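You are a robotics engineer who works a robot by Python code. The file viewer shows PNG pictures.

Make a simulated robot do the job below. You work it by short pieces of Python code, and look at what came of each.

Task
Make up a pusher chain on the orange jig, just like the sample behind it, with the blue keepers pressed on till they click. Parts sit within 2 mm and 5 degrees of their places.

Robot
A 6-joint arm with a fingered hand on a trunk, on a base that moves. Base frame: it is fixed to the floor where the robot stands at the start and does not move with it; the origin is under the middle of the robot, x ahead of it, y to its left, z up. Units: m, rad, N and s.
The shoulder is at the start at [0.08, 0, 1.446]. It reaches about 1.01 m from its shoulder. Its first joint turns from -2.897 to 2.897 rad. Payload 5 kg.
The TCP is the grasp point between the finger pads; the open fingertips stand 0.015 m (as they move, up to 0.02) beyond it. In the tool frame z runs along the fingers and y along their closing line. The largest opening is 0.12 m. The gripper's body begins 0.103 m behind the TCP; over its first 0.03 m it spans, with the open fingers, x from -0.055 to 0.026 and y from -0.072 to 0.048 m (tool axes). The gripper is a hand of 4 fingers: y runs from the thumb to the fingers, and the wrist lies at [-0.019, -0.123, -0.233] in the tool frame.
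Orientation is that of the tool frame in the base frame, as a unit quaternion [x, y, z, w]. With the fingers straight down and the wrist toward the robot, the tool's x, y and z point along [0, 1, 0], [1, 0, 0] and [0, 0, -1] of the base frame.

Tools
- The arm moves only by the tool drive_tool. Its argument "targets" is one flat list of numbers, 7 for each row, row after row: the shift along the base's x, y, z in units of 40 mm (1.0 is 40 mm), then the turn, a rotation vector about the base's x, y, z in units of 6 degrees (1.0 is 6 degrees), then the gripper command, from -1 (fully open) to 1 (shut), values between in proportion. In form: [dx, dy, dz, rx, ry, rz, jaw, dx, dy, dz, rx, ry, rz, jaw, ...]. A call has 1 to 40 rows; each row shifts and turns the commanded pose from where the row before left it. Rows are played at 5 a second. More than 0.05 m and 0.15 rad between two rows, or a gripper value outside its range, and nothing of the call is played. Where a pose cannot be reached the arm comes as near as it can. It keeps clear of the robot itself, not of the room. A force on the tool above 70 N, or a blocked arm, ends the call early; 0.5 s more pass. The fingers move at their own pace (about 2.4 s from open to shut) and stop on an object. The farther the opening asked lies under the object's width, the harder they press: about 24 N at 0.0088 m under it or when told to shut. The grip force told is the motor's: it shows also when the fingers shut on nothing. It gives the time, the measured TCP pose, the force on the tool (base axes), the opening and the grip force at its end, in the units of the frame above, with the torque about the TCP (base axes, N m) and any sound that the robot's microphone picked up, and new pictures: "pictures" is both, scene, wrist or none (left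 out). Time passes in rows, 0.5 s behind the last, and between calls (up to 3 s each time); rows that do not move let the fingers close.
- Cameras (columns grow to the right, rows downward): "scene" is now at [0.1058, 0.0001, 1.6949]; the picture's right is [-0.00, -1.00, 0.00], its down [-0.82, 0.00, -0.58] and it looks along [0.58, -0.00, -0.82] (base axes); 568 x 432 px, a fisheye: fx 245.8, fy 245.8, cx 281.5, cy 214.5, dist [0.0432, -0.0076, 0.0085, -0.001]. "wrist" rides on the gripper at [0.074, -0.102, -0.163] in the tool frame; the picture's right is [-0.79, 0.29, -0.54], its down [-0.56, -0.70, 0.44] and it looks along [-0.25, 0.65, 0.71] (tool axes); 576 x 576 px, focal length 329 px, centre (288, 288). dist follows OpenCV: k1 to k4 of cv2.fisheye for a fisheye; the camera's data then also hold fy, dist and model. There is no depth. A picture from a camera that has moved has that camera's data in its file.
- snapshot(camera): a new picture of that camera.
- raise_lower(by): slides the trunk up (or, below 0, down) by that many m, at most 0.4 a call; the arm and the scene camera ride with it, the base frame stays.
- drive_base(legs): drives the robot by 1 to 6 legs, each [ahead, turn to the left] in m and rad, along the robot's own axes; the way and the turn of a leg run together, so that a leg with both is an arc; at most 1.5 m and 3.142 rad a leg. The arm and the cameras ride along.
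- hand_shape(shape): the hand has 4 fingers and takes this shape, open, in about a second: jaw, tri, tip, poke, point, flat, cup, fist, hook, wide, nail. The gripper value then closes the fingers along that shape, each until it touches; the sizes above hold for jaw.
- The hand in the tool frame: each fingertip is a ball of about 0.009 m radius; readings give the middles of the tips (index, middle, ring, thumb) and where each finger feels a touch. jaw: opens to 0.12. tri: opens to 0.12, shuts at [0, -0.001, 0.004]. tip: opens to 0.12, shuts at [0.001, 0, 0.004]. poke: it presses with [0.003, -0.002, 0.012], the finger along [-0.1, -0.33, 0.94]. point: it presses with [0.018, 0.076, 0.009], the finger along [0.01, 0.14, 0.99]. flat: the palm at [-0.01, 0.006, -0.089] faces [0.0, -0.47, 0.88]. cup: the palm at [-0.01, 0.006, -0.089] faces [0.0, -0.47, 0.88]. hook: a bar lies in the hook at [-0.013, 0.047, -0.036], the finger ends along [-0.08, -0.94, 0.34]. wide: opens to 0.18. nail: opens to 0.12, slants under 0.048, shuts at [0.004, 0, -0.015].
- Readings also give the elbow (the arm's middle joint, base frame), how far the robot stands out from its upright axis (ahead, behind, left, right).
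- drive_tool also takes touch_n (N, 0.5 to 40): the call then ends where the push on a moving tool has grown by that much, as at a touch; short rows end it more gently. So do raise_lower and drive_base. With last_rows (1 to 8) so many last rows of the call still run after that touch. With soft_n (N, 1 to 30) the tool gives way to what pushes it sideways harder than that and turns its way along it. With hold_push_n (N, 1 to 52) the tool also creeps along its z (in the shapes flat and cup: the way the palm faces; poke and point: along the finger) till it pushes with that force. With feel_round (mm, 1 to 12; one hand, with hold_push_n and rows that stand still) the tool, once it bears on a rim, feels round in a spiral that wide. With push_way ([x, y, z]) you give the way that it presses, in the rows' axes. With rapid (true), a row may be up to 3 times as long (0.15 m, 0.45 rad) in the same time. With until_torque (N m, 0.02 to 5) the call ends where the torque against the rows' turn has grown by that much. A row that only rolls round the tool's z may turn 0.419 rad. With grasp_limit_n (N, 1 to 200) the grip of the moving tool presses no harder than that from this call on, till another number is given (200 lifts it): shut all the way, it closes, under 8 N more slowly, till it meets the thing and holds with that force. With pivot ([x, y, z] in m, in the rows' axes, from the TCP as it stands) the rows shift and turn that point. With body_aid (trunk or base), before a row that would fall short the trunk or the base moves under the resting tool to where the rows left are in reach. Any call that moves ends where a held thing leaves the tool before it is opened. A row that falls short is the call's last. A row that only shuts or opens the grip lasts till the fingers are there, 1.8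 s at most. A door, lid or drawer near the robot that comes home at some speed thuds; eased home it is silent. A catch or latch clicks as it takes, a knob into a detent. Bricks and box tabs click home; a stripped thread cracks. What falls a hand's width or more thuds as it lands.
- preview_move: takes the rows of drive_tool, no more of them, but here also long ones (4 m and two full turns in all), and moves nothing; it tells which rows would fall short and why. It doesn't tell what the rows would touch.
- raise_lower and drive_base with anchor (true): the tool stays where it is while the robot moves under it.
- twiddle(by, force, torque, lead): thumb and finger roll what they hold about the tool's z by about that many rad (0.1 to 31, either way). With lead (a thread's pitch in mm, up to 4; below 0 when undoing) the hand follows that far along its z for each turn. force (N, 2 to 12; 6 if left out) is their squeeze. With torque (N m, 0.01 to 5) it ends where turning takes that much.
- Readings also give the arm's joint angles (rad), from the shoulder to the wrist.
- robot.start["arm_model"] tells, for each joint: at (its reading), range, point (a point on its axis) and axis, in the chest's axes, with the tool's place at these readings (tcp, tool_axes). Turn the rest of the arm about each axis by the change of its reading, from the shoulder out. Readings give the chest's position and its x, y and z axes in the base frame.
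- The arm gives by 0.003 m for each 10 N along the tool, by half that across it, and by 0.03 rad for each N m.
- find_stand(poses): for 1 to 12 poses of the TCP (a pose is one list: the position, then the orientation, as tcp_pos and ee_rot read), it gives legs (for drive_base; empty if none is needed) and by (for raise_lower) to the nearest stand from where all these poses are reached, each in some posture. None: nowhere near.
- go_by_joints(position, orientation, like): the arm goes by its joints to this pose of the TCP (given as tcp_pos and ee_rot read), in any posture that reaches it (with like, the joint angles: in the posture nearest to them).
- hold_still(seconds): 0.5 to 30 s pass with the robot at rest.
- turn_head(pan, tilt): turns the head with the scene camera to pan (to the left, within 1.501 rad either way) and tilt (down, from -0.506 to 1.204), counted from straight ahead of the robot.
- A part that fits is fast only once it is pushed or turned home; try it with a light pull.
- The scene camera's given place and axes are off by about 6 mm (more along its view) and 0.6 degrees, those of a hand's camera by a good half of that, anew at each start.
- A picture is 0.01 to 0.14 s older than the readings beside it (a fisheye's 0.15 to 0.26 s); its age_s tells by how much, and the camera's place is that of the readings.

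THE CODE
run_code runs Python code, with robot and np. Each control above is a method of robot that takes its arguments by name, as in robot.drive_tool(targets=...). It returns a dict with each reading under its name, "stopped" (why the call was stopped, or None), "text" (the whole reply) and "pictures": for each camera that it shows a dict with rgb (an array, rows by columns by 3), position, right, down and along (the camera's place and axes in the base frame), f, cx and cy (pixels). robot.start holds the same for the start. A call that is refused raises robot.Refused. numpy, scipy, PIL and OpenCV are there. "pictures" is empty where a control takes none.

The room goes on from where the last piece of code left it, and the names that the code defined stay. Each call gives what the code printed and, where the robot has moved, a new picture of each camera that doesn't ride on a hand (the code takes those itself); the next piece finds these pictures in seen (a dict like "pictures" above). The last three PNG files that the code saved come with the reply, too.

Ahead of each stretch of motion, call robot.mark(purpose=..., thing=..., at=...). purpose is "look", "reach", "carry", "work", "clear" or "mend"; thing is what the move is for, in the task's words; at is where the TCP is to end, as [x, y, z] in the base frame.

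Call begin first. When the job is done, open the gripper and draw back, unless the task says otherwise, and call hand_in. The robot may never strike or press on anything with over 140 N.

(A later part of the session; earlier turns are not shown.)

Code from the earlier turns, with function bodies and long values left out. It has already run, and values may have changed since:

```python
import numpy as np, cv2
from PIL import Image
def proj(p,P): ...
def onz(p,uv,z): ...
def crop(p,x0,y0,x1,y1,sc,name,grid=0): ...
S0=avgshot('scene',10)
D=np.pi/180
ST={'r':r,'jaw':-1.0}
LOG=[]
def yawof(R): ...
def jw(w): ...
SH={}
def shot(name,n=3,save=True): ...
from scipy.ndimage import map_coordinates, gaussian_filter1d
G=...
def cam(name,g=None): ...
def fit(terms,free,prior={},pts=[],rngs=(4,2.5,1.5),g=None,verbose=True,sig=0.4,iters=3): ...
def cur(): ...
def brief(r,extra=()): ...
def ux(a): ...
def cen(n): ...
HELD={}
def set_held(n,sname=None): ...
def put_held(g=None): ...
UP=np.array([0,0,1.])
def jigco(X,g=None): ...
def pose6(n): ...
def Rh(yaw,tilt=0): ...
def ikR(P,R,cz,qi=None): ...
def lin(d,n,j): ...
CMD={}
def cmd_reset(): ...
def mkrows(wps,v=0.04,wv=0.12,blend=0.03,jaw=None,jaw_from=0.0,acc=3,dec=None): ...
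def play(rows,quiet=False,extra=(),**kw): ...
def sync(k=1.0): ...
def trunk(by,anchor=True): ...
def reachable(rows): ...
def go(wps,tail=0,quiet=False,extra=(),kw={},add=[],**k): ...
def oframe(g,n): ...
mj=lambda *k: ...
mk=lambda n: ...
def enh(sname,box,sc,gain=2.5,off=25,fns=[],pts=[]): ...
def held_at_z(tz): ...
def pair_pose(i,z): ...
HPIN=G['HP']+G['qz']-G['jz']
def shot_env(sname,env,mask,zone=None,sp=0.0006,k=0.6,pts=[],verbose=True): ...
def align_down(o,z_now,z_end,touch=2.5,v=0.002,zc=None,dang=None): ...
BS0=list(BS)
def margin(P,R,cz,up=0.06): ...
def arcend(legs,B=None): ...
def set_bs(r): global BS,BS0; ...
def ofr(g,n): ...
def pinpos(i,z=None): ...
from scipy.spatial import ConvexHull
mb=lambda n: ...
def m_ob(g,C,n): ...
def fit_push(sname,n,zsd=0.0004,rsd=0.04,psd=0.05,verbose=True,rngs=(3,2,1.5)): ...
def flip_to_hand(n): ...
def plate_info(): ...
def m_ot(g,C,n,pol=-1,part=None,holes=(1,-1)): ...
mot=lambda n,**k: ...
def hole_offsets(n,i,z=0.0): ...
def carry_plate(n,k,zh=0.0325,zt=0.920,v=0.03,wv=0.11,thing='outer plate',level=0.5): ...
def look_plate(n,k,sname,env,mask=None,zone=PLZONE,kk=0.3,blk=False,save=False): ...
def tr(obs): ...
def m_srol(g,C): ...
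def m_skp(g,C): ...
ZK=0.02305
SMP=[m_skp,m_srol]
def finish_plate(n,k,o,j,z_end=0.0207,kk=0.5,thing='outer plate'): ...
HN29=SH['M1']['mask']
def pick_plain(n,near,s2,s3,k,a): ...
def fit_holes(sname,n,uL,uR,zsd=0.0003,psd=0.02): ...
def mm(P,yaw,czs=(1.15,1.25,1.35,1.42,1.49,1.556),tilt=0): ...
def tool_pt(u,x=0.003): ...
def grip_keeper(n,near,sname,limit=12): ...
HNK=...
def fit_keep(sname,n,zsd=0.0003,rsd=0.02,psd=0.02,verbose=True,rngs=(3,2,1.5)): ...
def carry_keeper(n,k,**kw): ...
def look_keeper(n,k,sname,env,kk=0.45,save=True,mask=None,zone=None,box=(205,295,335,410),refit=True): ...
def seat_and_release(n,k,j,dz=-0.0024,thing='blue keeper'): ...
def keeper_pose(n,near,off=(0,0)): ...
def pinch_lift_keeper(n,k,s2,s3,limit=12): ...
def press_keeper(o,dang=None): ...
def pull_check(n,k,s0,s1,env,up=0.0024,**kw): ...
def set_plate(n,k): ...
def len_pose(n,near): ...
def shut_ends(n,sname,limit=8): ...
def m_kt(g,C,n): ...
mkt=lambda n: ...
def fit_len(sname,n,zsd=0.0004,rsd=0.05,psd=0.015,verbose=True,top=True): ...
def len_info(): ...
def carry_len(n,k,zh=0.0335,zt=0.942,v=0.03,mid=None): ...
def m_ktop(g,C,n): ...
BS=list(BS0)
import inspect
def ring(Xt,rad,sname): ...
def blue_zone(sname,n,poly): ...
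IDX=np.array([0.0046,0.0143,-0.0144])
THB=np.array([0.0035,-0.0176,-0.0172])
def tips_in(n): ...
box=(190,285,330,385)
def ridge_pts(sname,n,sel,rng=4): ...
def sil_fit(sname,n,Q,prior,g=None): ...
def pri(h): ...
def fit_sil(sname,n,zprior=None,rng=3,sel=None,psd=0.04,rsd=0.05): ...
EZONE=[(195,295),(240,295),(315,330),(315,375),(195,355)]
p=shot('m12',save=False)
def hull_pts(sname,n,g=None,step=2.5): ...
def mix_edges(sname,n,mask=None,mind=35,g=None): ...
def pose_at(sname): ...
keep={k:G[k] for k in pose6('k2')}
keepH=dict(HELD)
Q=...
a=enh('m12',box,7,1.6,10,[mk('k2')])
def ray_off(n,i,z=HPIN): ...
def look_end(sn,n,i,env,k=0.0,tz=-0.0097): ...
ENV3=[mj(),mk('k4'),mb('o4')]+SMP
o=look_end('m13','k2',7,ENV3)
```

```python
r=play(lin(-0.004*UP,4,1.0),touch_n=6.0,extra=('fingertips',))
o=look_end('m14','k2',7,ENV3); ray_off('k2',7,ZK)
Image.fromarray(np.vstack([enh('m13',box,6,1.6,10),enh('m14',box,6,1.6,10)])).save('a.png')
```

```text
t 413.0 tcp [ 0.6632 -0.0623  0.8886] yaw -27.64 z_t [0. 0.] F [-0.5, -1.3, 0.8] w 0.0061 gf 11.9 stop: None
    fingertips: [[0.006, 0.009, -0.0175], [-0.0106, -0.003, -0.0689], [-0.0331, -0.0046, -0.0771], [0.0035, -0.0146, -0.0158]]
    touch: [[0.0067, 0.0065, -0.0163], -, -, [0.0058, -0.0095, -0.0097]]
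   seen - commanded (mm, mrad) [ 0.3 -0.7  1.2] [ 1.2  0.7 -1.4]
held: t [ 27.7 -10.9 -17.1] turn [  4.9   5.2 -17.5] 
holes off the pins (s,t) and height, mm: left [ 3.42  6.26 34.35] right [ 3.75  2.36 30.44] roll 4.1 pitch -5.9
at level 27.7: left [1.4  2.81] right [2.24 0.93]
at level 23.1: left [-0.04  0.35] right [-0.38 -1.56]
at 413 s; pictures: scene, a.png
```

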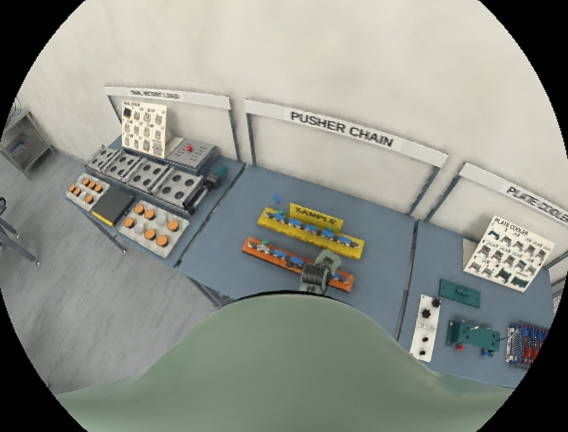

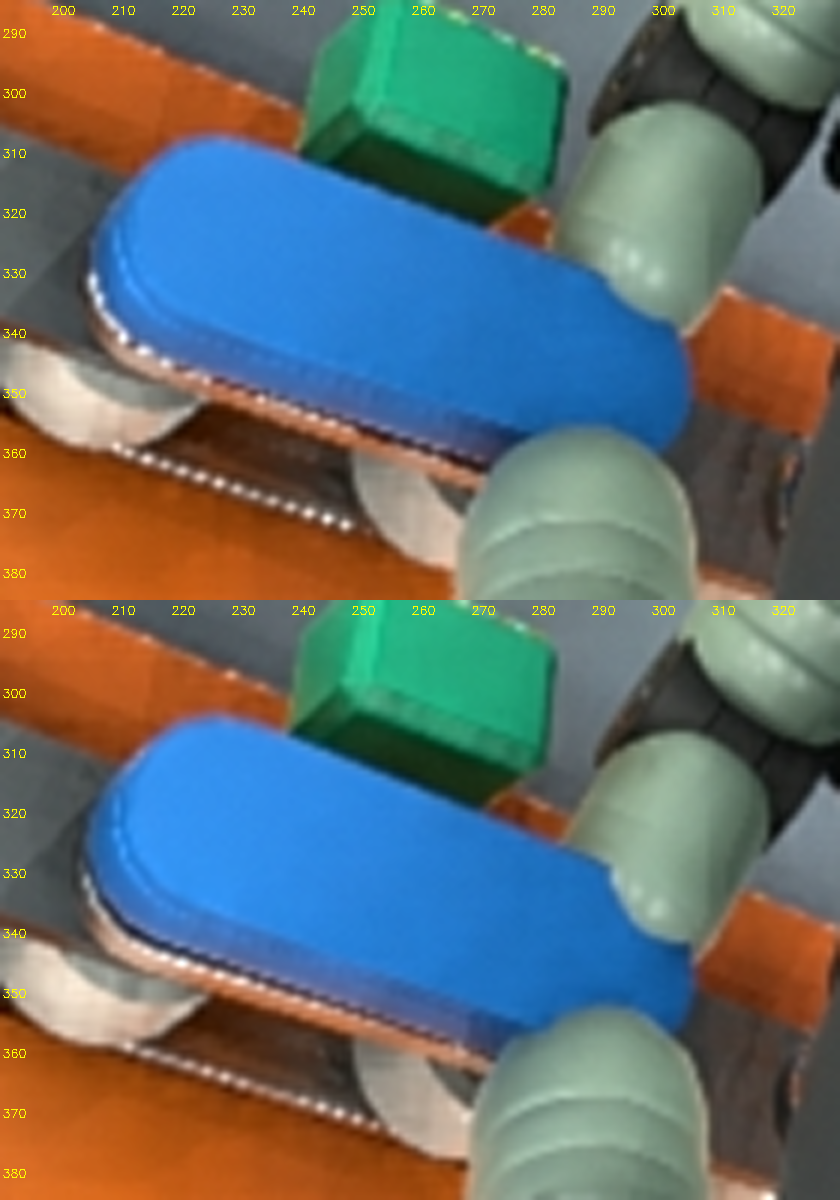

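```python
j=jw(0.025)
PT=np.array([0.0055,0.0197,-0.0057])      # underside of the index tip at this opening
Xc,_=pair_pose(7,ZK+G['HK'])
Rp=CMD['R']; Pp=Xc-Rp.apply(PT); P0=CMD['P'].copy(); print(Pp-P0)
robot.mark(purpose='reach',thing='blue keeper',at=[float(x) for x in Pp])
r=play([[0]*6+[j]],quiet=True)
wps=[(P0+[0,0,0.0165],None),(np.r_[(P0+0.8*(Pp-P0))[:2],Pp[2]+0.0065],None),(Pp+0.004*UP,None)]
r=go(wps,v=0.007,wv=0.05,blend=0.003,acc=2,extra=('fingertips',))
p=shot('m15'); p['mask']=HN29
X,a_=pair_pose(7,ZK); G.update(k2x=X[0],k2y=X[1],k2z=X[2],k2a=a_,k2r=0.,k2p=0.)
shot_env('m15',[mj(),mk('k4')]+SMP,HN29,[(240,280),(340,280),(340,360),(240,360)],k=0.4)
P,R=cur(); print('tip over keeper',(jigco(P+R.apply(PT))-jigco(Xc))*1e3)
Image.fromarray(enh('m15',(220,270,360,380),7,1.6,10,[mk('k2')])).save('a.png')
```

```text
[-0.0134  0.0286  0.0123]
t 416.9 tcp [ 0.65   -0.0325  0.9024] yaw -27.53 z_t [-0. -0.] F [0.3, 0.5, 0.2] w 0.0259 gf 0.0 stop: None
    fingertips: [[0.0031, 0.0217, -0.0149], [-0.0109, -0.0043, -0.0563], [-0.0332, -0.009, -0.0645], [0.0035, -0.0229, -0.0165]]
m15 n38 0.16 | m15 n48 1.04 | m15 n116 0.50 | m15 n84 0.23
m15_0 -0.28+-0.15, m15_1 -0.23+-0.25, m15_2 0.37+-0.29, m15_3 -0.75+-0.72, m15_4 0.79+-0.92, m15_5 0.67+-0.75
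   seen - commanded (mm, mrad) [ 0.  -0.2 -0.3] [-1.2  0.3 -0.4]
tip over keeper [-0.2314 -0.0731  3.6524]
at 417 s; pictures: scene, w.png, a.png
```

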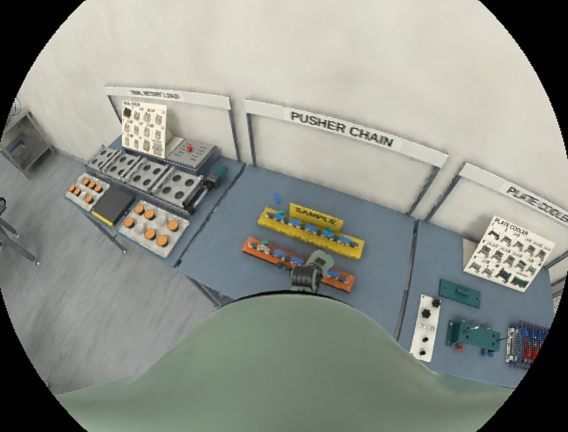

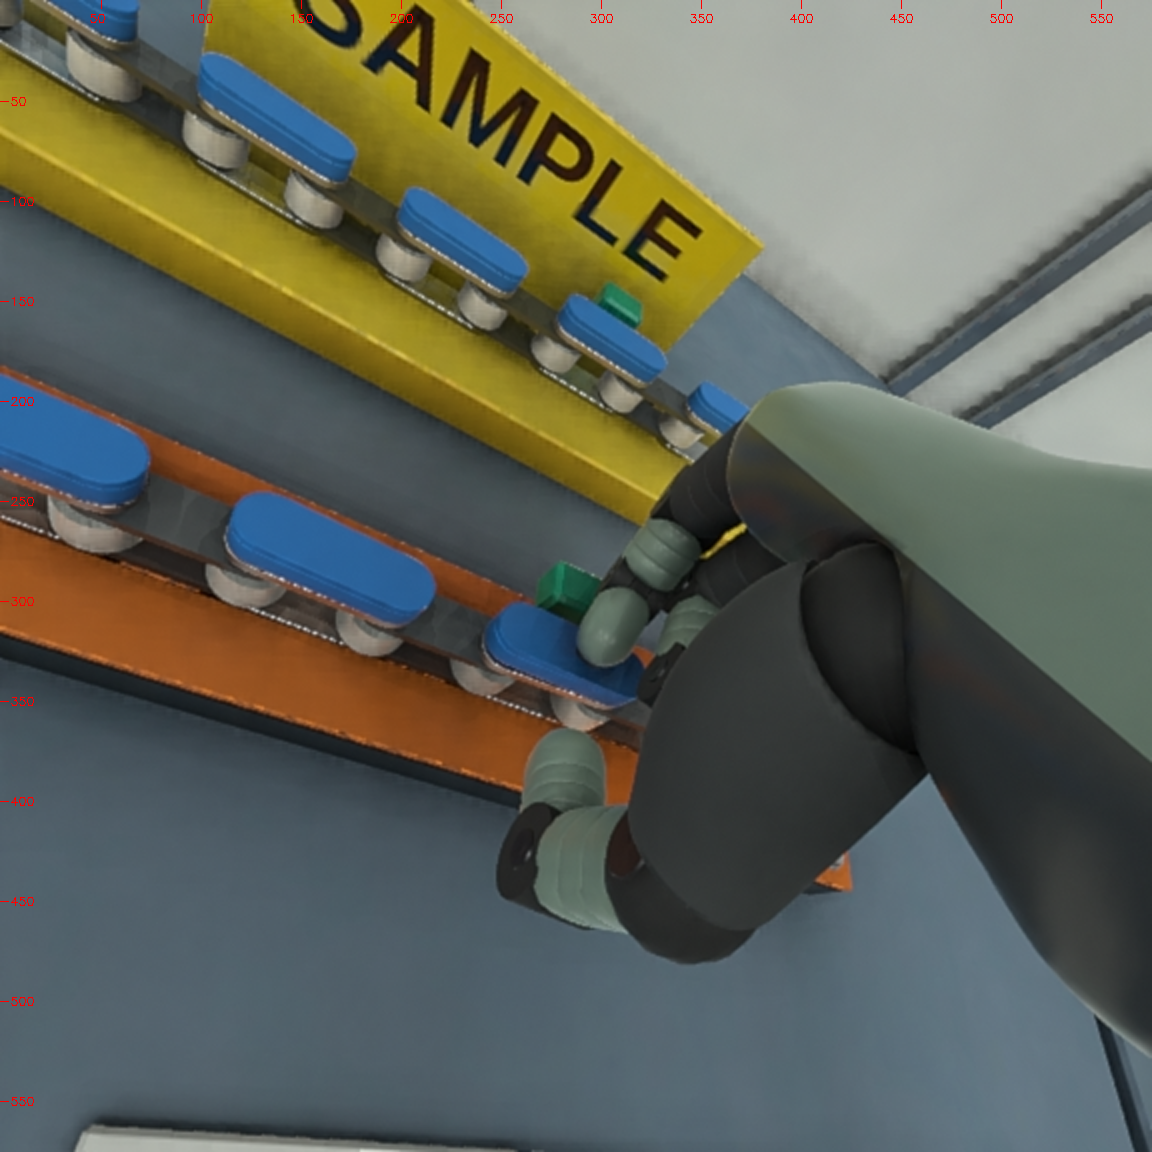

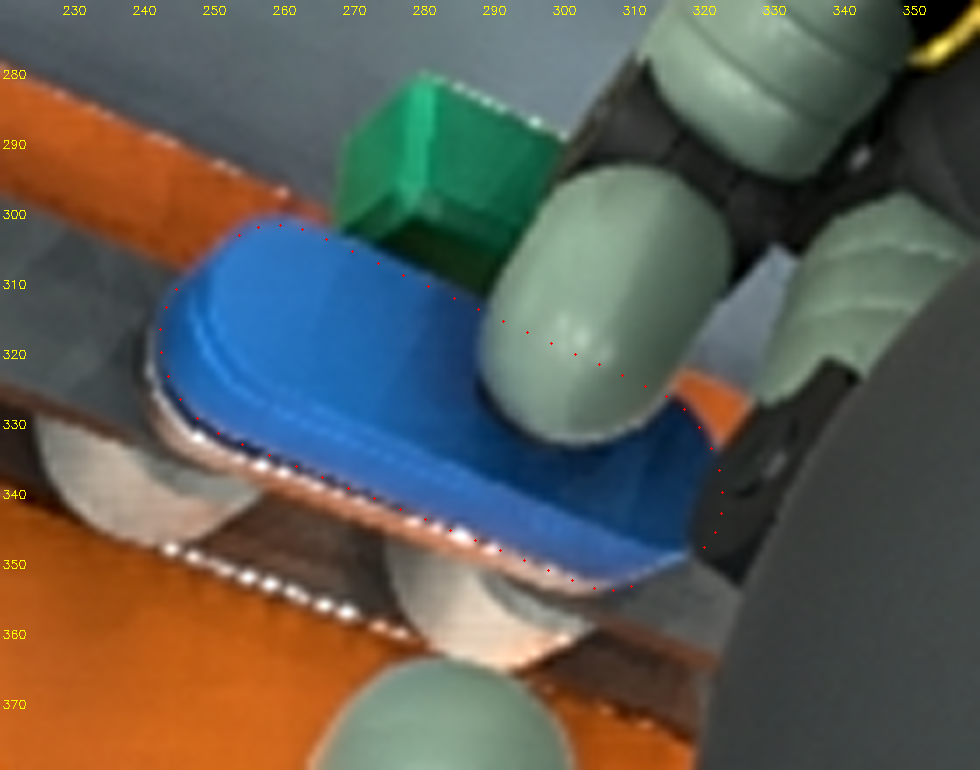

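```python
robot.mark(purpose='work',thing='blue keeper',at=[float(x) for x in Pp-0.002*UP])
r=play(lin(-0.0075*UP,5,j),touch_n=8.0,extra=('fingertips',))
p=shot('m16',save=False); p['mask']=HN29
P,R=cur(); print('tip over keeper',(jigco(P+R.apply(PT))-jigco(Xc))*1e3)
Image.fromarray(enh('m16',(220,270,360,380),7,1.6,10,[mk('k2')])).save('a.png')
```

```text
t 418.2 tcp [ 0.651  -0.0328  0.8994] yaw -27.54 z_t [ 0.007 -0.001] F [-0.4, -1.9, 6.8] w 0.0254 gf 0.1 stop: None
    fingertips: [[0.0036, 0.0216, -0.0153], [-0.0109, -0.0043, -0.0563], [-0.0332, -0.009, -0.0645], [0.0035, -0.0229, -0.0165]]
    touch: [[0.0076, 0.0166, -0.0075], -, -, -]
    heard: snap
tip over keeper [ 0.1856 -1.335   0.3785]
at 419 s; pictures: scene, a.png
```

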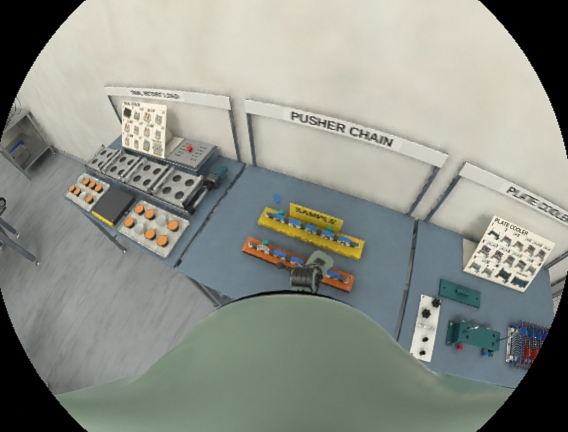

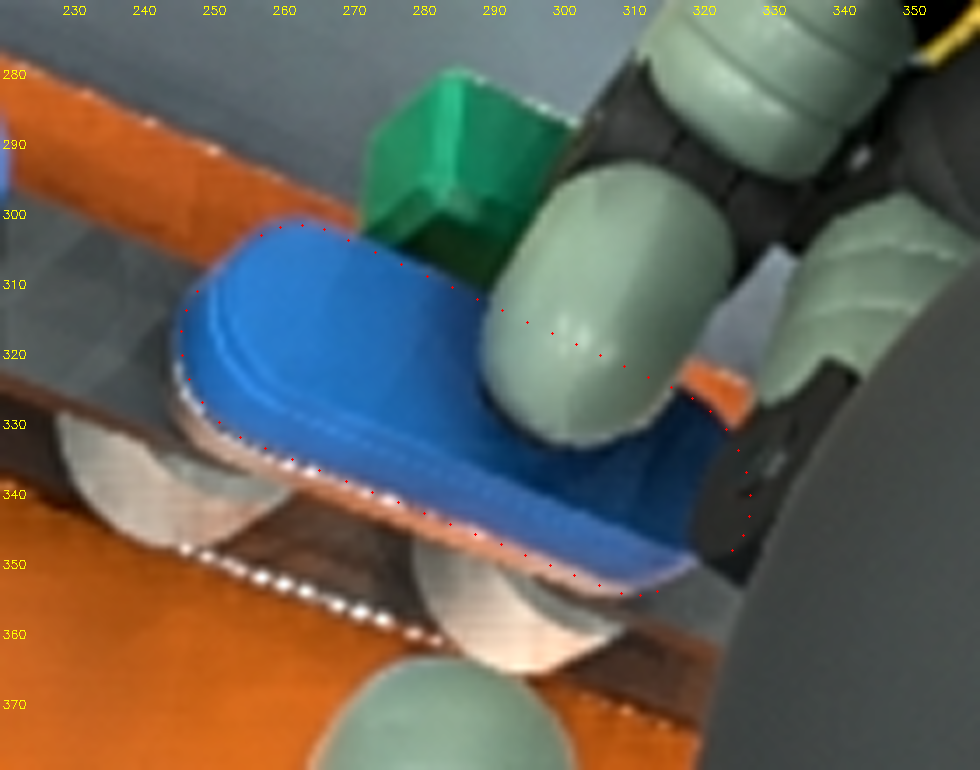

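```python
print(BS,BS0)
def end_pose(X,a,xi=-0.0197,mis=5*D,z=-0.0065):
    """TCP pose so that the index ball lands xi along the keeper"""
    yw=a-np.pi/2-mis; R=Rh(yw); mid=(IDX+THB)/2
    W=R.apply(IDX-mid); xm=xi-W@ux(a)
    P=np.array(X)+xm*ux(a)-R.apply([mid[0],mid[1],0]); P[2]=X[2]+z
    return P,R
P1,R1=end_pose(cen('k1'),G['k1a']); print(P1,yawof(R1)/D)
X,a_=pair_pose(1,ZK); P2,R2=end_pose(X,a_,mis=10*D); print(P2,yawof(R2)/D)
hs=np.arange(1.10,1.56,0.05)
print('      ',' '.join('%5.2f'%h for h in hs))
for d in (0,0.03,0.06,0.09):
    BS=arcend([[d,0]])
    print(d,'pick ',' '.join('%5.2f'%margin(P1,R1,h,0.04) for h in hs))
    print(d,'place',' '.join('%5.2f'%margin(P2,R2,h,0.04) for h in hs))
BS=list(BS0)
print(robot.find_stand(poses=[list(P1)+list(R1.as_quat()),list(P2)+list(R2.as_quat())])['text'])
print(jigco(cen('k1')))
```

```text
[0.1792, 0.0114, 0.15339437710372156] [0.1792, 0.0114, 0.15339437710372156]
[1.0489 0.1843 0.8437] 108.30594661507398
[0.7234 0.1627 0.8893] -24.942827975945633
        1.10  1.15  1.20  1.25  1.30  1.35  1.40  1.45  1.50  1.55
0 pick  -1.00 -1.00 -1.00 -1.00 -1.00 -1.00 -1.00 -1.00 -1.00 -1.00
0 place -1.00 -1.00 -1.00 -1.00  0.03  0.16  0.29  0.31  0.29  0.29
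0.03 pick  -1.00 -1.00 -1.00 -1.00 -1.00 -1.00 -1.00 -1.00 -1.00 -1.00
0.03 place -1.00 -1.00 -1.00 -1.00 -1.00  0.13  0.26  0.24  0.22  0.22
0.06 pick  -1.00 -1.00 -1.00 -1.00 -1.00 -1.00 -1.00 -1.00 -1.00 -1.00
0.06 place -1.00 -1.00 -1.00 -1.00 -1.00  0.10  0.21  0.17  0.15  0.15
0.09 pick  -1.00 -1.00 -1.00 -1.00 -1.00 -1.00 -1.00 -1.00 -1.00 -1.00
0.09 place -1.00 -1.00 -1.00 -1.00 -1.00  0.08  0.14  0.10  0.08  0.08
legs: [[0.3, 0.0], [0.0, -0.262]]
by: -0.1
[ 0.2196 -0.292  -0.0226]
at 419 s; pictures: scene
```

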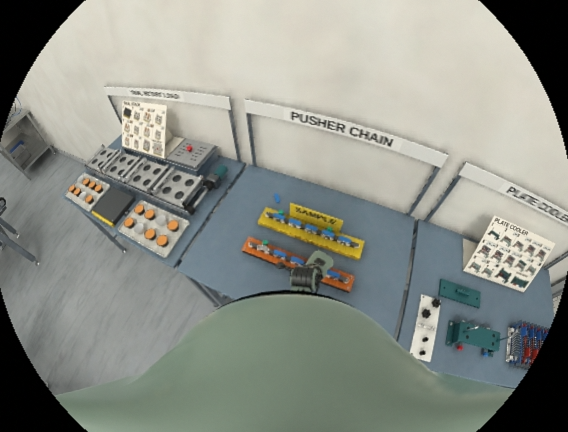

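```python
G['k1a']-=np.pi; print(G['k1a']/D)
P1,R1=end_pose(cen('k1'),G['k1a']); print(P1,yawof(R1)/D)
print('      ',' '.join('%5.2f'%h for h in hs))
for d in (0,0.03,0.06,0.09,0.12):
    BS=arcend([[d,0]])
    print(d,'pick ',' '.join('%5.2f'%margin(P1,R1,h,0.04) for h in hs))
    print(d,'place',' '.join('%5.2f'%margin(P2,R2,h,0.04) for h in hs))
BS=list(BS0)
for P_,y_ in (((0.80,0.17,0.99),-45),((0.85,0.19,1.0),-55),((0.9,0.19,1.0),-60),((0.9,0.19,1.1),-60),((0.95,0.19,1.0),-65),((1.0,0.18,0.96),-70),((1.0,0.18,1.1),-70),((1.0,0.18,1.25),-70)):
    print(P_,y_,' '.join('%5.2f'%margin(np.array(P_),Rh(y_*D),h,0.0) for h in hs))
print(robot.find_stand(poses=[list(P1)+list(R1.as_quat()),list(P2)+list(R2.as_quat())])['text'])
print([(l['clock'],l['robot x, y, heading'],l['stands out']) for l in LOG[::25]])
```

```text
-336.694053384926
[1.0076 0.1637 0.8437] -71.69405338492602
        1.10  1.15  1.20  1.25  1.30  1.35  1.40  1.45  1.50  1.55
0 pick   0.14  0.20  0.28 -1.00 -1.00 -1.00 -1.00 -1.00 -1.00 -1.00
0 place -1.00 -1.00 -1.00 -1.00  0.03  0.16  0.29  0.31  0.29  0.29
0.03 pick   0.01  0.07  0.14  0.22  0.32 -1.00 -1.00 -1.00 -1.00 -1.00
0.03 place -1.00 -1.00 -1.00 -1.00 -1.00  0.13  0.26  0.24  0.22  0.22
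0.06 pick  -1.00 -1.00  0.05  0.12  0.21  0.32  0.23 -1.00 -1.00 -1.00
0.06 place -1.00 -1.00 -1.00 -1.00 -1.00  0.10  0.21  0.17  0.15  0.15
0.09 pick  -1.00 -1.00 -1.00  0.05  0.13  0.23  0.34  0.35 -1.00 -1.00
0.09 place -1.00 -1.00 -1.00 -1.00 -1.00  0.08  0.14  0.10  0.08  0.08
0.12 pick  -1.00 -1.00 -1.00 -1.00  0.07  0.16  0.27  0.39  0.28 -1.00
0.12 place -1.00 -1.00 -1.00 -1.00 -1.00  0.06  0.07  0.03  0.01  0.01
(0.8, 0.17, 0.99) -45 -1.00 -1.00 -1.00 -1.00 -1.00 -1.00  0.09  0.19  0.30  0.41
(0.85, 0.19, 1.0) -55 -1.00 -1.00 -1.00 -1.00 -1.00 -1.00  0.07  0.17  0.27  0.37
(0.9, 0.19, 1.0) -60 -1.00 -1.00 -1.00 -1.00 -1.00  0.05  0.13  0.23  0.33  0.44
(0.9, 0.19, 1.1) -60 -1.00 -1.00 -1.00 -1.00 -1.00 -1.00 -1.00  0.05  0.13  0.23
(0.95, 0.19, 1.0) -65 -1.00 -1.00 -1.00  0.00  0.07  0.14  0.23  0.33  0.45  0.33
(1.0, 0.18, 0.96) -70  0.07  0.10  0.14  0.21  0.29  0.35 -1.00 -1.00 -1.00 -1.00
(1.0, 0.18, 1.1) -70 -1.00 -1.00  0.07  0.07  0.10  0.15  0.22  0.31  0.27 -1.00
(1.0, 0.18, 1.25) -70 -1.00 -1.00 -1.00 -1.00 -1.00  0.07  0.07  0.10  0.15  0.22
legs: [[0.225, 0.0], [0.0, -0.262]]
by: -0.2
[(7.8, [0.2088, 0.0163, 0.149], [0.65, 0.296, 0.338, 0.338]), (61.4, [0.2088, 0.0163, 0.149], [0.495, 0.296, 0.338, 0.338]), (123.3, [0.2088, 0.0163, 0.149], [0.592, 0.296, 0.338, 0.338]), (190.3, [0.0698, -0.0048, 0.151], [0.663, 0.296, 0.338, 0.338]), (255.1, [0.0698, -0.0048, 0.151], [0.674, 0.296, 0.338, 0.338]), (308.1, [0.0698, -0.0048, 0.151], [0.719, 0.296, 0.338, 0.338]), (356.8, [0.1775, 0.0122, 0.154], [0.595, 0.296, 0.517, 0.338]), (411.7, [0.1775, 0.0122, 0.154], [0.531, 0.296, 0.338, 0.338])]
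at 419 s; pictures: scene
```

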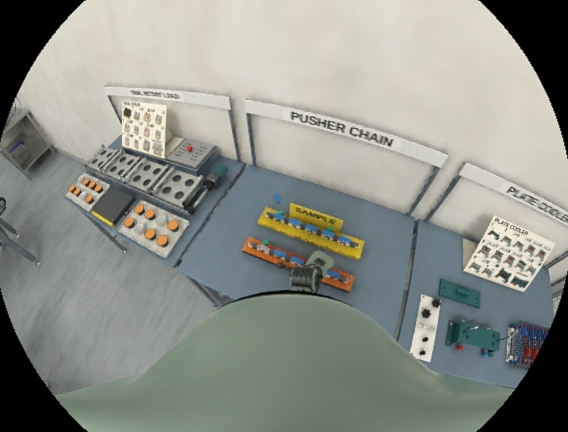

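```python
G['k1a']+=2*np.pi
print(type(S0),[k for k in SH][:20])
p0=robot.start['pictures']['scene']
Image.fromarray(crop(p0,100,150,480,432,3,None,20)).save('a.png')
print(robot.start['text'][:1500])
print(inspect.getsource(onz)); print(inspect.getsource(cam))
for l in LOG[:6]: print(l['text'][-400:].replace('\n',' | '))
```

```text
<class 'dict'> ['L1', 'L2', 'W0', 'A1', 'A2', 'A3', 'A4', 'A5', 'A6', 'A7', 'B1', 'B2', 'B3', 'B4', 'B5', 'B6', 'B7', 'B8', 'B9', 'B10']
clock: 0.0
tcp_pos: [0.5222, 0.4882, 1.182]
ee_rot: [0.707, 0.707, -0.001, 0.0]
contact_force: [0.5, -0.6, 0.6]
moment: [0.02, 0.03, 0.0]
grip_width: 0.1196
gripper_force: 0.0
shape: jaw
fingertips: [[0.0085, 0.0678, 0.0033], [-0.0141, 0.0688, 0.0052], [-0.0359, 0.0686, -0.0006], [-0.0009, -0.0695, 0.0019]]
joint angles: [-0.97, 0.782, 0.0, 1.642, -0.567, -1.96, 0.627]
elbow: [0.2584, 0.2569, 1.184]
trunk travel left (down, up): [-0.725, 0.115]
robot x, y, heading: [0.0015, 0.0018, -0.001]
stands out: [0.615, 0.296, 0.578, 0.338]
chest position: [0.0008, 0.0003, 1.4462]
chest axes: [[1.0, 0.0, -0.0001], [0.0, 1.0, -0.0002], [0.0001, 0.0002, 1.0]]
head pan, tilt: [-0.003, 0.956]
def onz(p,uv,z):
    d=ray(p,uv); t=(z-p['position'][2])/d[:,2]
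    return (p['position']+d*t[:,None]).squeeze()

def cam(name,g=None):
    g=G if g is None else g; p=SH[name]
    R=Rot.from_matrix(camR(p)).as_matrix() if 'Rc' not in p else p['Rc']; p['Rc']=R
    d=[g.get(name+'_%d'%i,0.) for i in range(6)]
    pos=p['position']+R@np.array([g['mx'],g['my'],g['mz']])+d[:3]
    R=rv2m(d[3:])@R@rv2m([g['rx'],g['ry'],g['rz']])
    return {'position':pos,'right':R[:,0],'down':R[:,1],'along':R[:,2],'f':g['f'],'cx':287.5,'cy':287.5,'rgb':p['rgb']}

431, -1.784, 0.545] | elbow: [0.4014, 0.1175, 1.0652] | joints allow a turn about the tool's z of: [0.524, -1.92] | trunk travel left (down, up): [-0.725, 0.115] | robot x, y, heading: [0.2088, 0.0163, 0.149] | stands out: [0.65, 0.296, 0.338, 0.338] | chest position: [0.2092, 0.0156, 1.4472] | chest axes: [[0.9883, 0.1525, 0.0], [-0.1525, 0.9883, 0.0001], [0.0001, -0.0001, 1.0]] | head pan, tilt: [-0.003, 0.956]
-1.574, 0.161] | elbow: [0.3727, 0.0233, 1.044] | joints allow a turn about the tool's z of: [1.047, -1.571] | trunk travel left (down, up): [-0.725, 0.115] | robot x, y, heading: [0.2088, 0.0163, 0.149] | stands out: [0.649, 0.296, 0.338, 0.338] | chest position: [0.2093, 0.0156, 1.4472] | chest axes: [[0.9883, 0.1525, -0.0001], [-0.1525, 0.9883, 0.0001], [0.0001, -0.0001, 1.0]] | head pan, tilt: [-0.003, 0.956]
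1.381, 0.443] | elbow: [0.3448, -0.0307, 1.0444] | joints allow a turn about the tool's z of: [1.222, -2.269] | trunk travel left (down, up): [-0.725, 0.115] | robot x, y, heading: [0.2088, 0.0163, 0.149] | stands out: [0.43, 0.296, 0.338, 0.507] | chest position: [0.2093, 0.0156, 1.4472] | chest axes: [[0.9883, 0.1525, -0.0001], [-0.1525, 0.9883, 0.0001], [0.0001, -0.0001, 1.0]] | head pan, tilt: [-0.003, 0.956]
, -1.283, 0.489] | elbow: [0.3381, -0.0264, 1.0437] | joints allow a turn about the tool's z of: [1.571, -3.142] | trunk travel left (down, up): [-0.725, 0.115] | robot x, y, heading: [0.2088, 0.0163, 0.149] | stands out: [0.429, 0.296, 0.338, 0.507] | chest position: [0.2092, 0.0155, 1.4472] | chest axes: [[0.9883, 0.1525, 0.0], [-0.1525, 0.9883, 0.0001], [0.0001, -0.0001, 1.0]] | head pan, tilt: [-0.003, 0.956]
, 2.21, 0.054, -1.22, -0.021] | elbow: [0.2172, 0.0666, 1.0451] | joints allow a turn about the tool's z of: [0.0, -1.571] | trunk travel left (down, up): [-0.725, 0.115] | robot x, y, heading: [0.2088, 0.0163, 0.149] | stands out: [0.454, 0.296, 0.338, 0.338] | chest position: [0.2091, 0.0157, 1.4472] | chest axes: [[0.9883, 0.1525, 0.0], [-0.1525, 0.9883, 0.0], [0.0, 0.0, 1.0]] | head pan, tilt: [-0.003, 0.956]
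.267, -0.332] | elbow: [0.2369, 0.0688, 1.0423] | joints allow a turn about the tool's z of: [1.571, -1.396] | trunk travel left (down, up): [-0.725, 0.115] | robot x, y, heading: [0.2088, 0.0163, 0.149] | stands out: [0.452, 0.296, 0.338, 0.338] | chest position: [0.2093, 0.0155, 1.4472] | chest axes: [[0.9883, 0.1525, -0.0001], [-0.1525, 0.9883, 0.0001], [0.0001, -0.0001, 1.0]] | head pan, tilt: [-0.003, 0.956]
at 419 s; pictures: a.png
```

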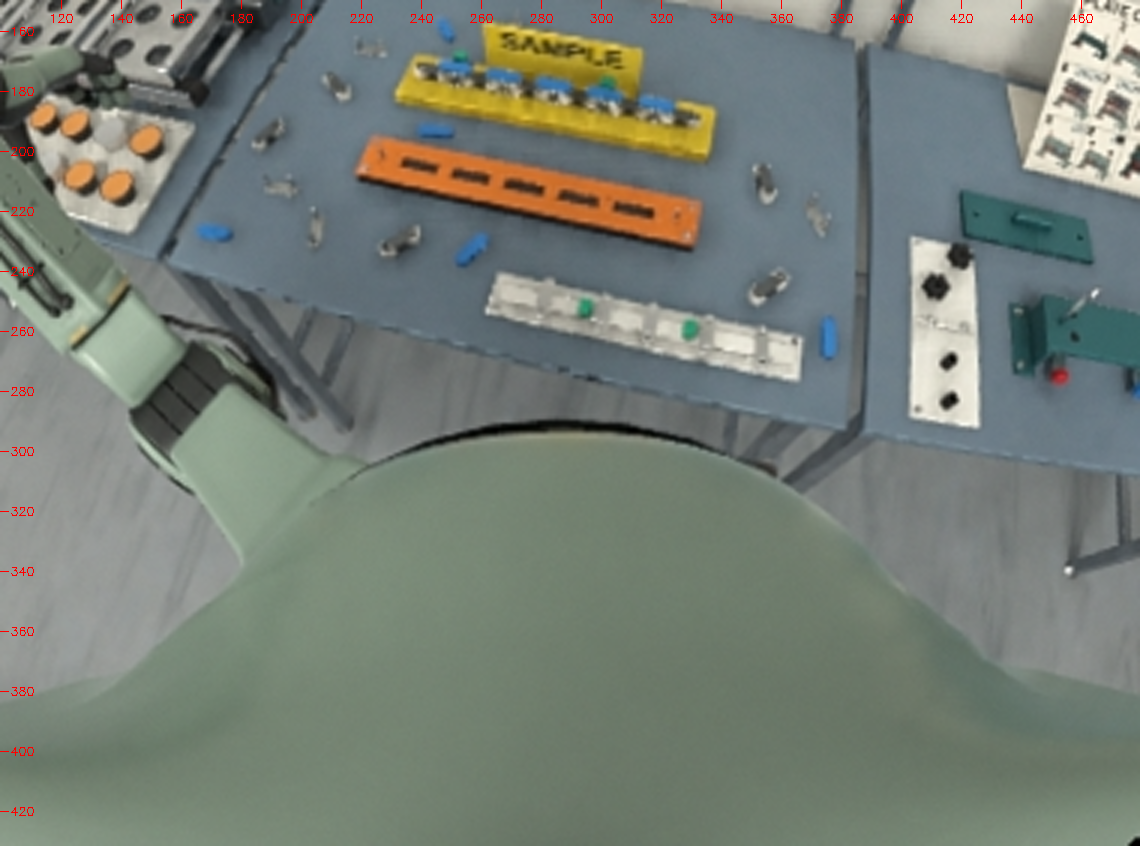

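```python
E=np.array([onz(p0,np.array([[u,v]],float),G['zb']) for u,v in ((156,237),(220,256),(300,277),(383,292))]); print(E.round(3))
u=(E[-1]-E[0])[:2]; u/=np.linalg.norm(u); nrm=np.array([-u[1],u[0]]); print(nrm)
for d in (0,0.03,0.06,0.075):
    b=arcend([[d,0]]); print(d,'axis to edge',(E[1,:2]-b[:2])@nrm)
print(min(l['stands out'][0] for l in LOG))
BS=arcend([[0.03,0]])
hs2=np.arange(1.26,1.40,0.01)
print('      ',' '.join('%5.2f'%h for h in hs2))
for d in (0.03,0.04,0.05,0.06):
    BS=arcend([[d,0]])
    print(d,'pick ',' '.join('%5.2f'%margin(P1,R1,h,0.04) for h in hs2))
    print(d,'place',' '.join('%5.2f'%margin(P2,R2,h,0.02) for h in hs2))
BS=list(BS0)
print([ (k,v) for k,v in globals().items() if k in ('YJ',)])
```

```text
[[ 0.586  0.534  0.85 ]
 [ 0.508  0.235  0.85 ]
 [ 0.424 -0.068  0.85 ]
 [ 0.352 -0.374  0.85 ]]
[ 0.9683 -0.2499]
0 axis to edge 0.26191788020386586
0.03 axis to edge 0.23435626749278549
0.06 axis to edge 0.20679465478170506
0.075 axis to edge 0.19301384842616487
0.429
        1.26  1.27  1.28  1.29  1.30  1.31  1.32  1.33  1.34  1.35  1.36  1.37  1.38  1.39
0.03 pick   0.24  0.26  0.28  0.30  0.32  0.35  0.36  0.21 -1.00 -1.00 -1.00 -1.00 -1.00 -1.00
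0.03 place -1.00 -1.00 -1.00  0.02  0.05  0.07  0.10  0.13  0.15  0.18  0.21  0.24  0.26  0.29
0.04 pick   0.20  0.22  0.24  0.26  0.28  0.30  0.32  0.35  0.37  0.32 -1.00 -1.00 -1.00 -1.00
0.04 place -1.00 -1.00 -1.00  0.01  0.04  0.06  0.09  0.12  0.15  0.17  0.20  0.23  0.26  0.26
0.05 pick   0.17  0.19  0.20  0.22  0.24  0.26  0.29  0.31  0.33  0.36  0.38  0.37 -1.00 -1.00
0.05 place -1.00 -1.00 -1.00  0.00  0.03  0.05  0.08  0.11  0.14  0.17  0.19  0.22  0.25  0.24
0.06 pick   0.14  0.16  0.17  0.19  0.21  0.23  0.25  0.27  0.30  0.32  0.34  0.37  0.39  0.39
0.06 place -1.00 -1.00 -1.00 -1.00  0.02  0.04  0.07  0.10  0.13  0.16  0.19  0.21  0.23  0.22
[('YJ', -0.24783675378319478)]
at 419 s; pictures: none, as the robot has not moved
```

```python
BS=arcend([[0.05,0]])
for P_,R_ in ((P1,R1),(P2,R2)):
    q,e,ez=ikR(P_,R_,1.345); print(q.round(2),e,ez)
BS=list(BS0)
Pw=np.array([0.945,0.168,0.97]); Rw=Rh(-70*D)
print(' '.join('%5.2f'%margin(Pw,Rw,h,0.0) for h in (1.345,1.4,1.45,1.5,1.556)))
P0=CMD['P'].copy()
robot.mark(purpose='clear',thing='blue keeper',at=[float(x) for x in P0+0.03*UP])
wps=[(P0+[0,0.002,0.03],None),(np.array([0.75,0.13,0.965]),Rh(-45*D)),(Pw,Rw)]
rows=mkrows(wps,v=0.036,wv=0.1,blend=0.025,jaw=jw(0.029))
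print(len(rows),reachable(rows))
```

```text
[-0.21  0.93  0.    0.58 -0.65 -1.55  1.64] 1.0616300565679988e-05 1.1339438620747468
[-0.36  0.03  0.    2.22 -0.53 -1.8   0.71] 6.747737639866147e-05 0.9392586988412295
 0.14  0.24  0.35  0.49 -1.00
would fall short: row 14 (row 14: the arm is stretched; short by 0.011 m and 0.017 rad; the last pose is in reach with the trunk moved by -0.05 m; with body_aid the robot looks for a place from which the rows are in reach)
fingertips at the last pose, as now bent (base frame): [[0.956, 0.15, 0.986], [0.933, 0.168, 1.026], [0.911, 0.165, 1.035], [0.94, 0.191, 0.986]]
14 False
at 419 s; pictures: scene
```

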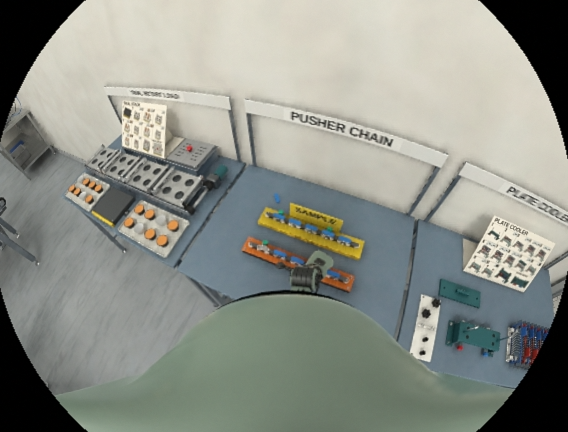

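```python
Pw=np.array([0.915,0.168,0.975]); Rw=Rh(-67*D)
print(' '.join('%5.2f'%margin(Pw,Rw,h,0.0) for h in (1.345,1.4,1.45,1.5,1.556)))
robot.mark(purpose='reach',thing='blue keeper',at=[float(x) for x in P1])
wps=[(P0+[0,0.002,0.03],None),(np.array([0.75,0.13,0.965]),Rh(-45*D)),(Pw,Rw)]
r=go(wps,v=0.036,wv=0.1,blend=0.025,jaw=jw(0.029),jaw_from=0.3)
cz=r['chest position'][2]; print(cz)
r=trunk(1.345-cz,anchor=True)
p=shot('n0'); p['mask']=HN29
```

```text
0.07  0.17  0.27  0.38  0.53
t 421.5 tcp [0.9139 0.1678 0.9763] yaw -66.42 z_t [ 0.001 -0.004] F [1.0, -0.4, -1.3] w 0.0285 gf 0.1 stop: None
1.5563
t 425.2 tcp [0.9156 0.1679 0.9762] yaw -66.94 z_t [0.003 0.003] F [-0.7, 0.0, 0.5] w 0.0285 gf 0.0 stop: None
    joint angles: [-0.244, 0.81, 0.0, 1.23, -0.698, -1.934, 1.276]
    chest position: [0.1778, 0.0115, 1.3437]
at 425 s; pictures: scene, w.png
```

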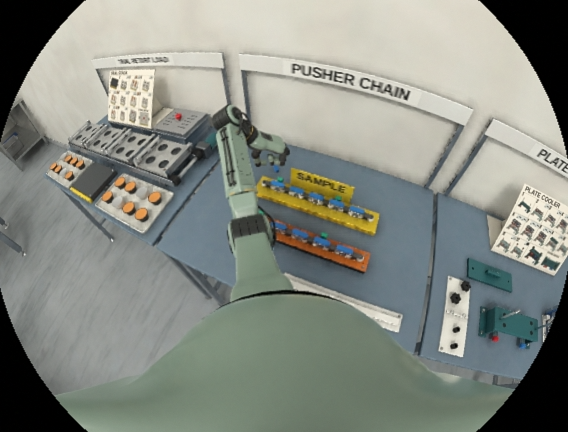

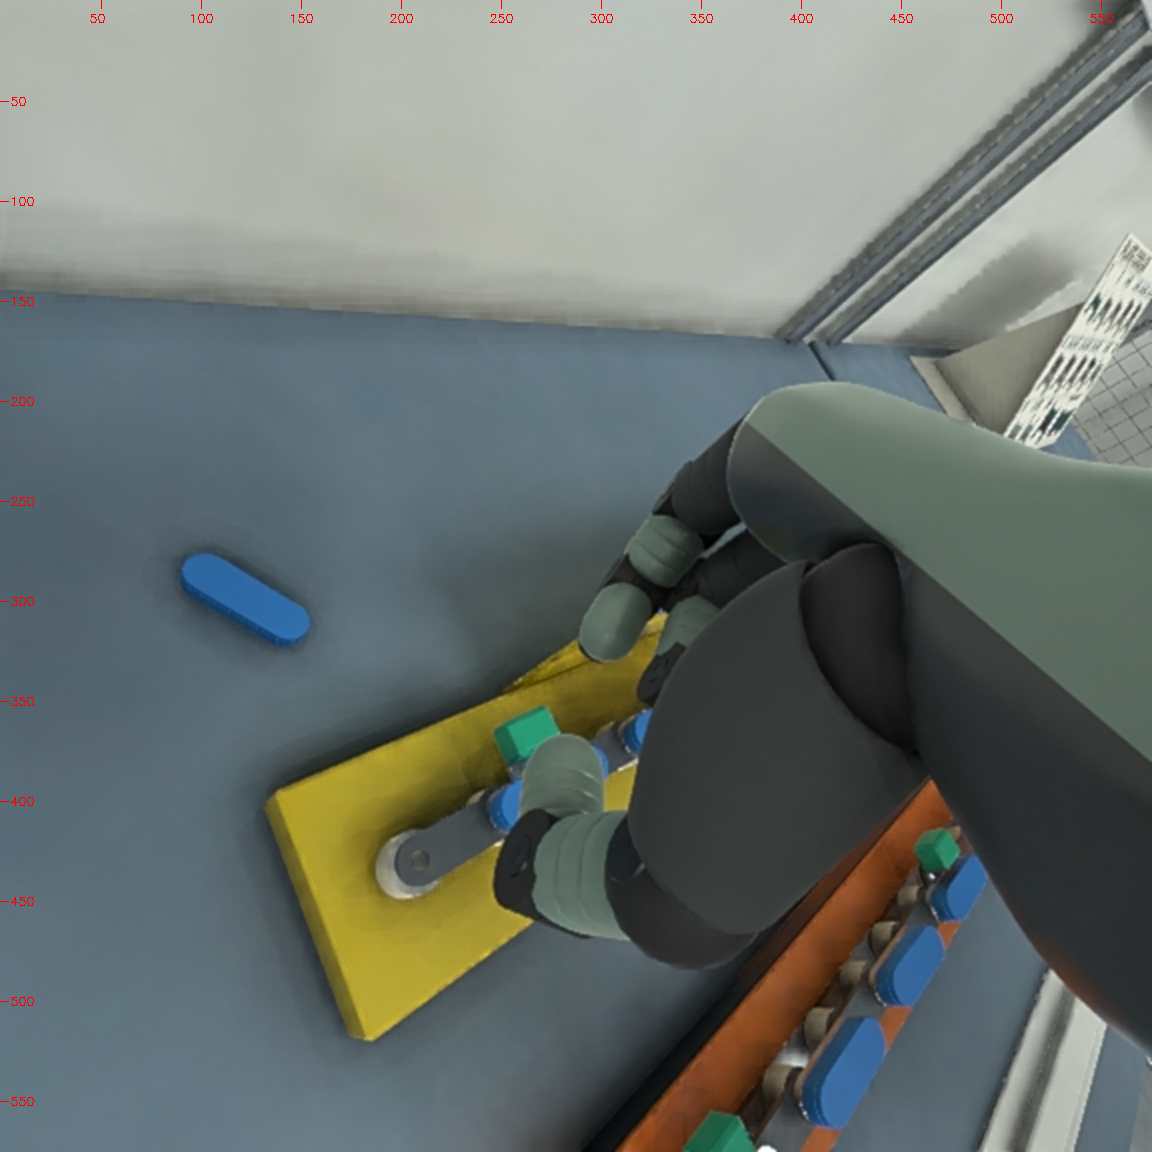

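```python
print(onz(cam('n0'),np.array([[10,146.],[200,156],[380,168]]),G['zb']).round(3))
G.update(k1z=G['zb'],k1r=0.,k1p=0.)
fit([('n0',mk('k1'))],['k1x','k1y','k1a'],rngs=(6,3,1.5))
r=robot.drive_base(legs=[[0.05,0.0]]); ST['r']=r; brief(r,('robot x','chest p','stands')); cmd_reset(); set_bs(r)
p=shot('n1'); p['mask']=HN29
fit([('n1',mk('k1'))],['k1x','k1y','k1a'],rngs=(6,3,1.5))
P1,R1=end_pose(cen('k1'),G['k1a']); print(P1,yawof(R1)/D, margin(P1,R1,r['chest position'][2],0.04),margin(P2,R2,r['chest position'][2],0.03))
```

```text
[[ 1.2    0.17   0.85 ]
 [ 1.154 -0.015  0.85 ]
 [ 1.04  -0.435  0.85 ]]
n0 n52 0.24
k1x 1027.85+-0.21, k1y 175.11+-0.14, k1a 23.08+-0.50 deg
t 426.7 tcp [0.9636 0.175  0.9769] yaw -66.83 z_t [0.007 0.002] F [0.0, 0.0, -0.4] w 0.0285 gf 0.0 stop: None
    robot x, y, heading: [0.2287, 0.0143, 0.157]
    stands out: [0.811, 0.296, 0.338, 0.338]
    chest position: [0.2261, 0.0188, 1.3434]
[0.2276, 0.0188, 0.15350848696857666]
n1 n52 0.16
k1x 1028.27+-0.22, k1y 174.11+-0.14, k1a 23.02+-0.52 deg
[1.0076 0.1639 0.8437] -71.97659131282167 0.34160806027035107 0.12014844902577293
at 427 s; pictures: scene, w.png
```

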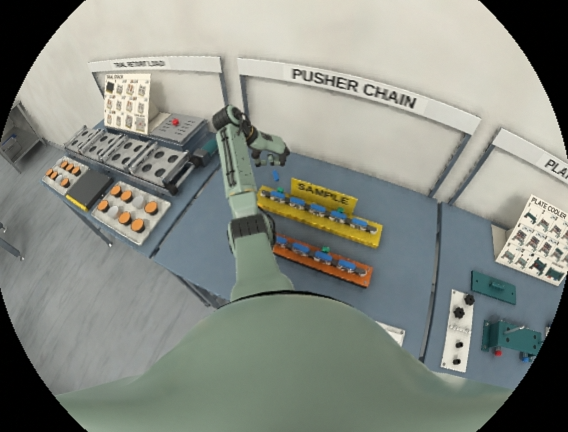

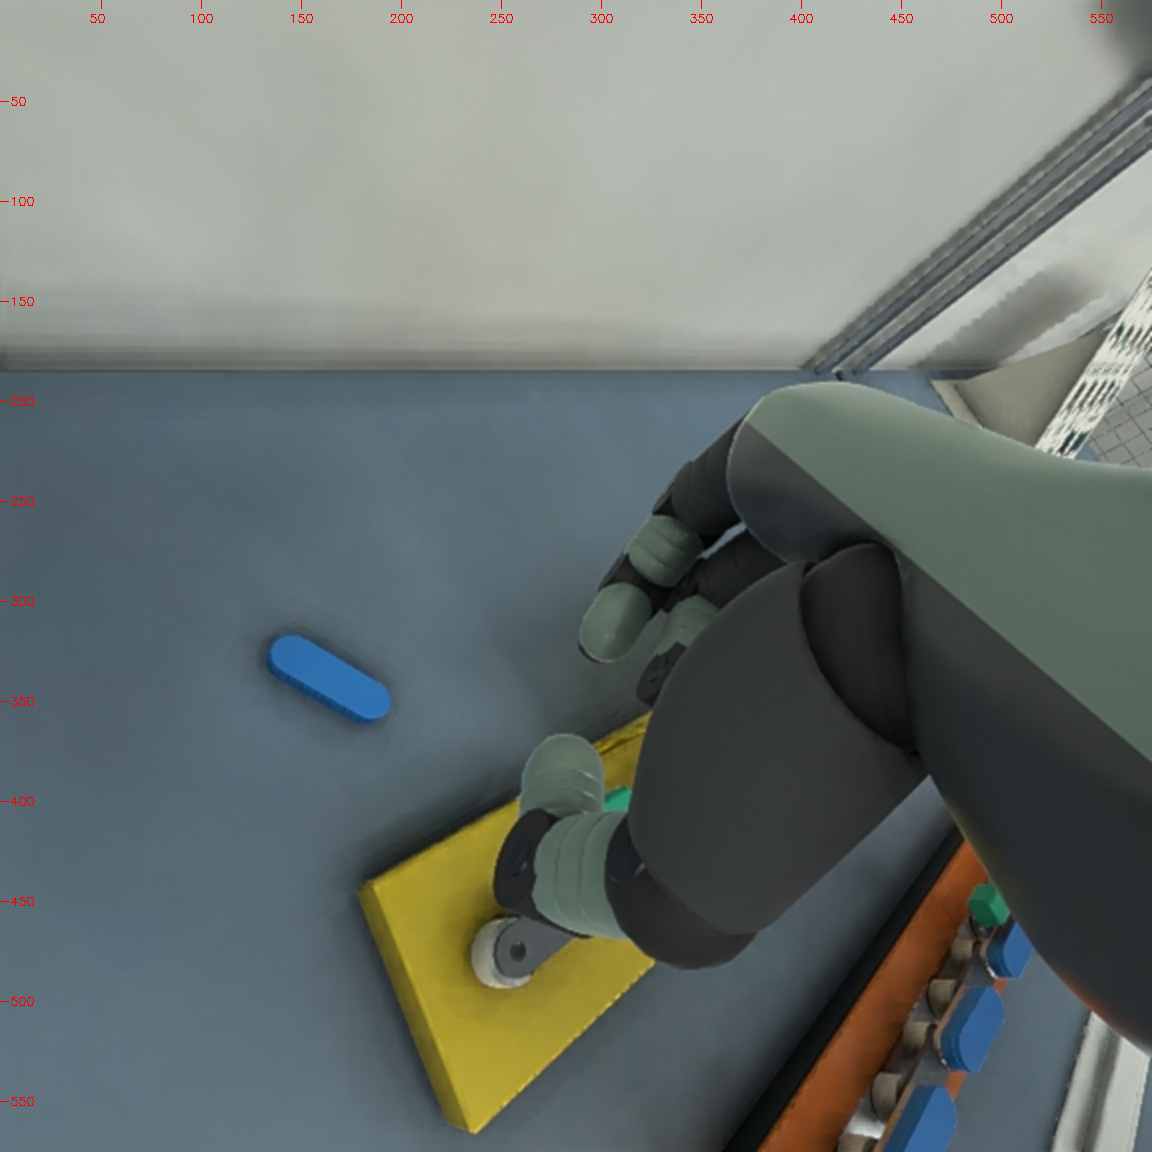

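```python
print(jigco(onz(cam('n1'),np.array([[186,444.]]),G['zb']+0.022)))
robot.mark(purpose='reach',thing='blue keeper',at=[float(x) for x in P1])
P0=CMD['P'].copy()
r=go([(np.r_[P1[:2]-0.1*(P1-P0)[:2],0.925],R1),(P1+0.013*UP,R1)],v=0.025,wv=0.06,blend=0.015,dec=5,tail=1,extra=('fingertips',))
p=shot('n2'); p['mask']=HN29
sync(0.6)
fit([('n2',mk('k1'))],['k1x','k1y','k1a'],rngs=(4,2,1.5))
tips_in('k1')
Image.fromarray(enh('n2',(180,290,340,410),6,1.6,10,[mk('k1')])).save('a.png')
```

```text
[ 0.2406 -0.2076 -0.0006]
t 428.8 tcp [1.0084 0.1644 0.8534] yaw -71.87 z_t [-0.001  0.   ] F [0.3, 0.1, 1.0] w 0.0285 gf 0.1 stop: None
    fingertips: [[0.0039, 0.0245, -0.0153], [-0.0109, -0.0043, -0.0563], [-0.0332, -0.009, -0.0645], [0.003, -0.0255, -0.0158]]
   seen - commanded (mm, mrad) [ 0.8  0.5 -3.3] [0.2 1.5 1.8]
n2 n46 0.30
k1x 1028.24+-0.18, k1y 175.10+-0.11, k1a 23.11+-0.41 deg
index [-19.1 -16.7  17.6] thumb [-17.4  15.2  20.4]
at 429 s; pictures: scene, w.png, a.png
```

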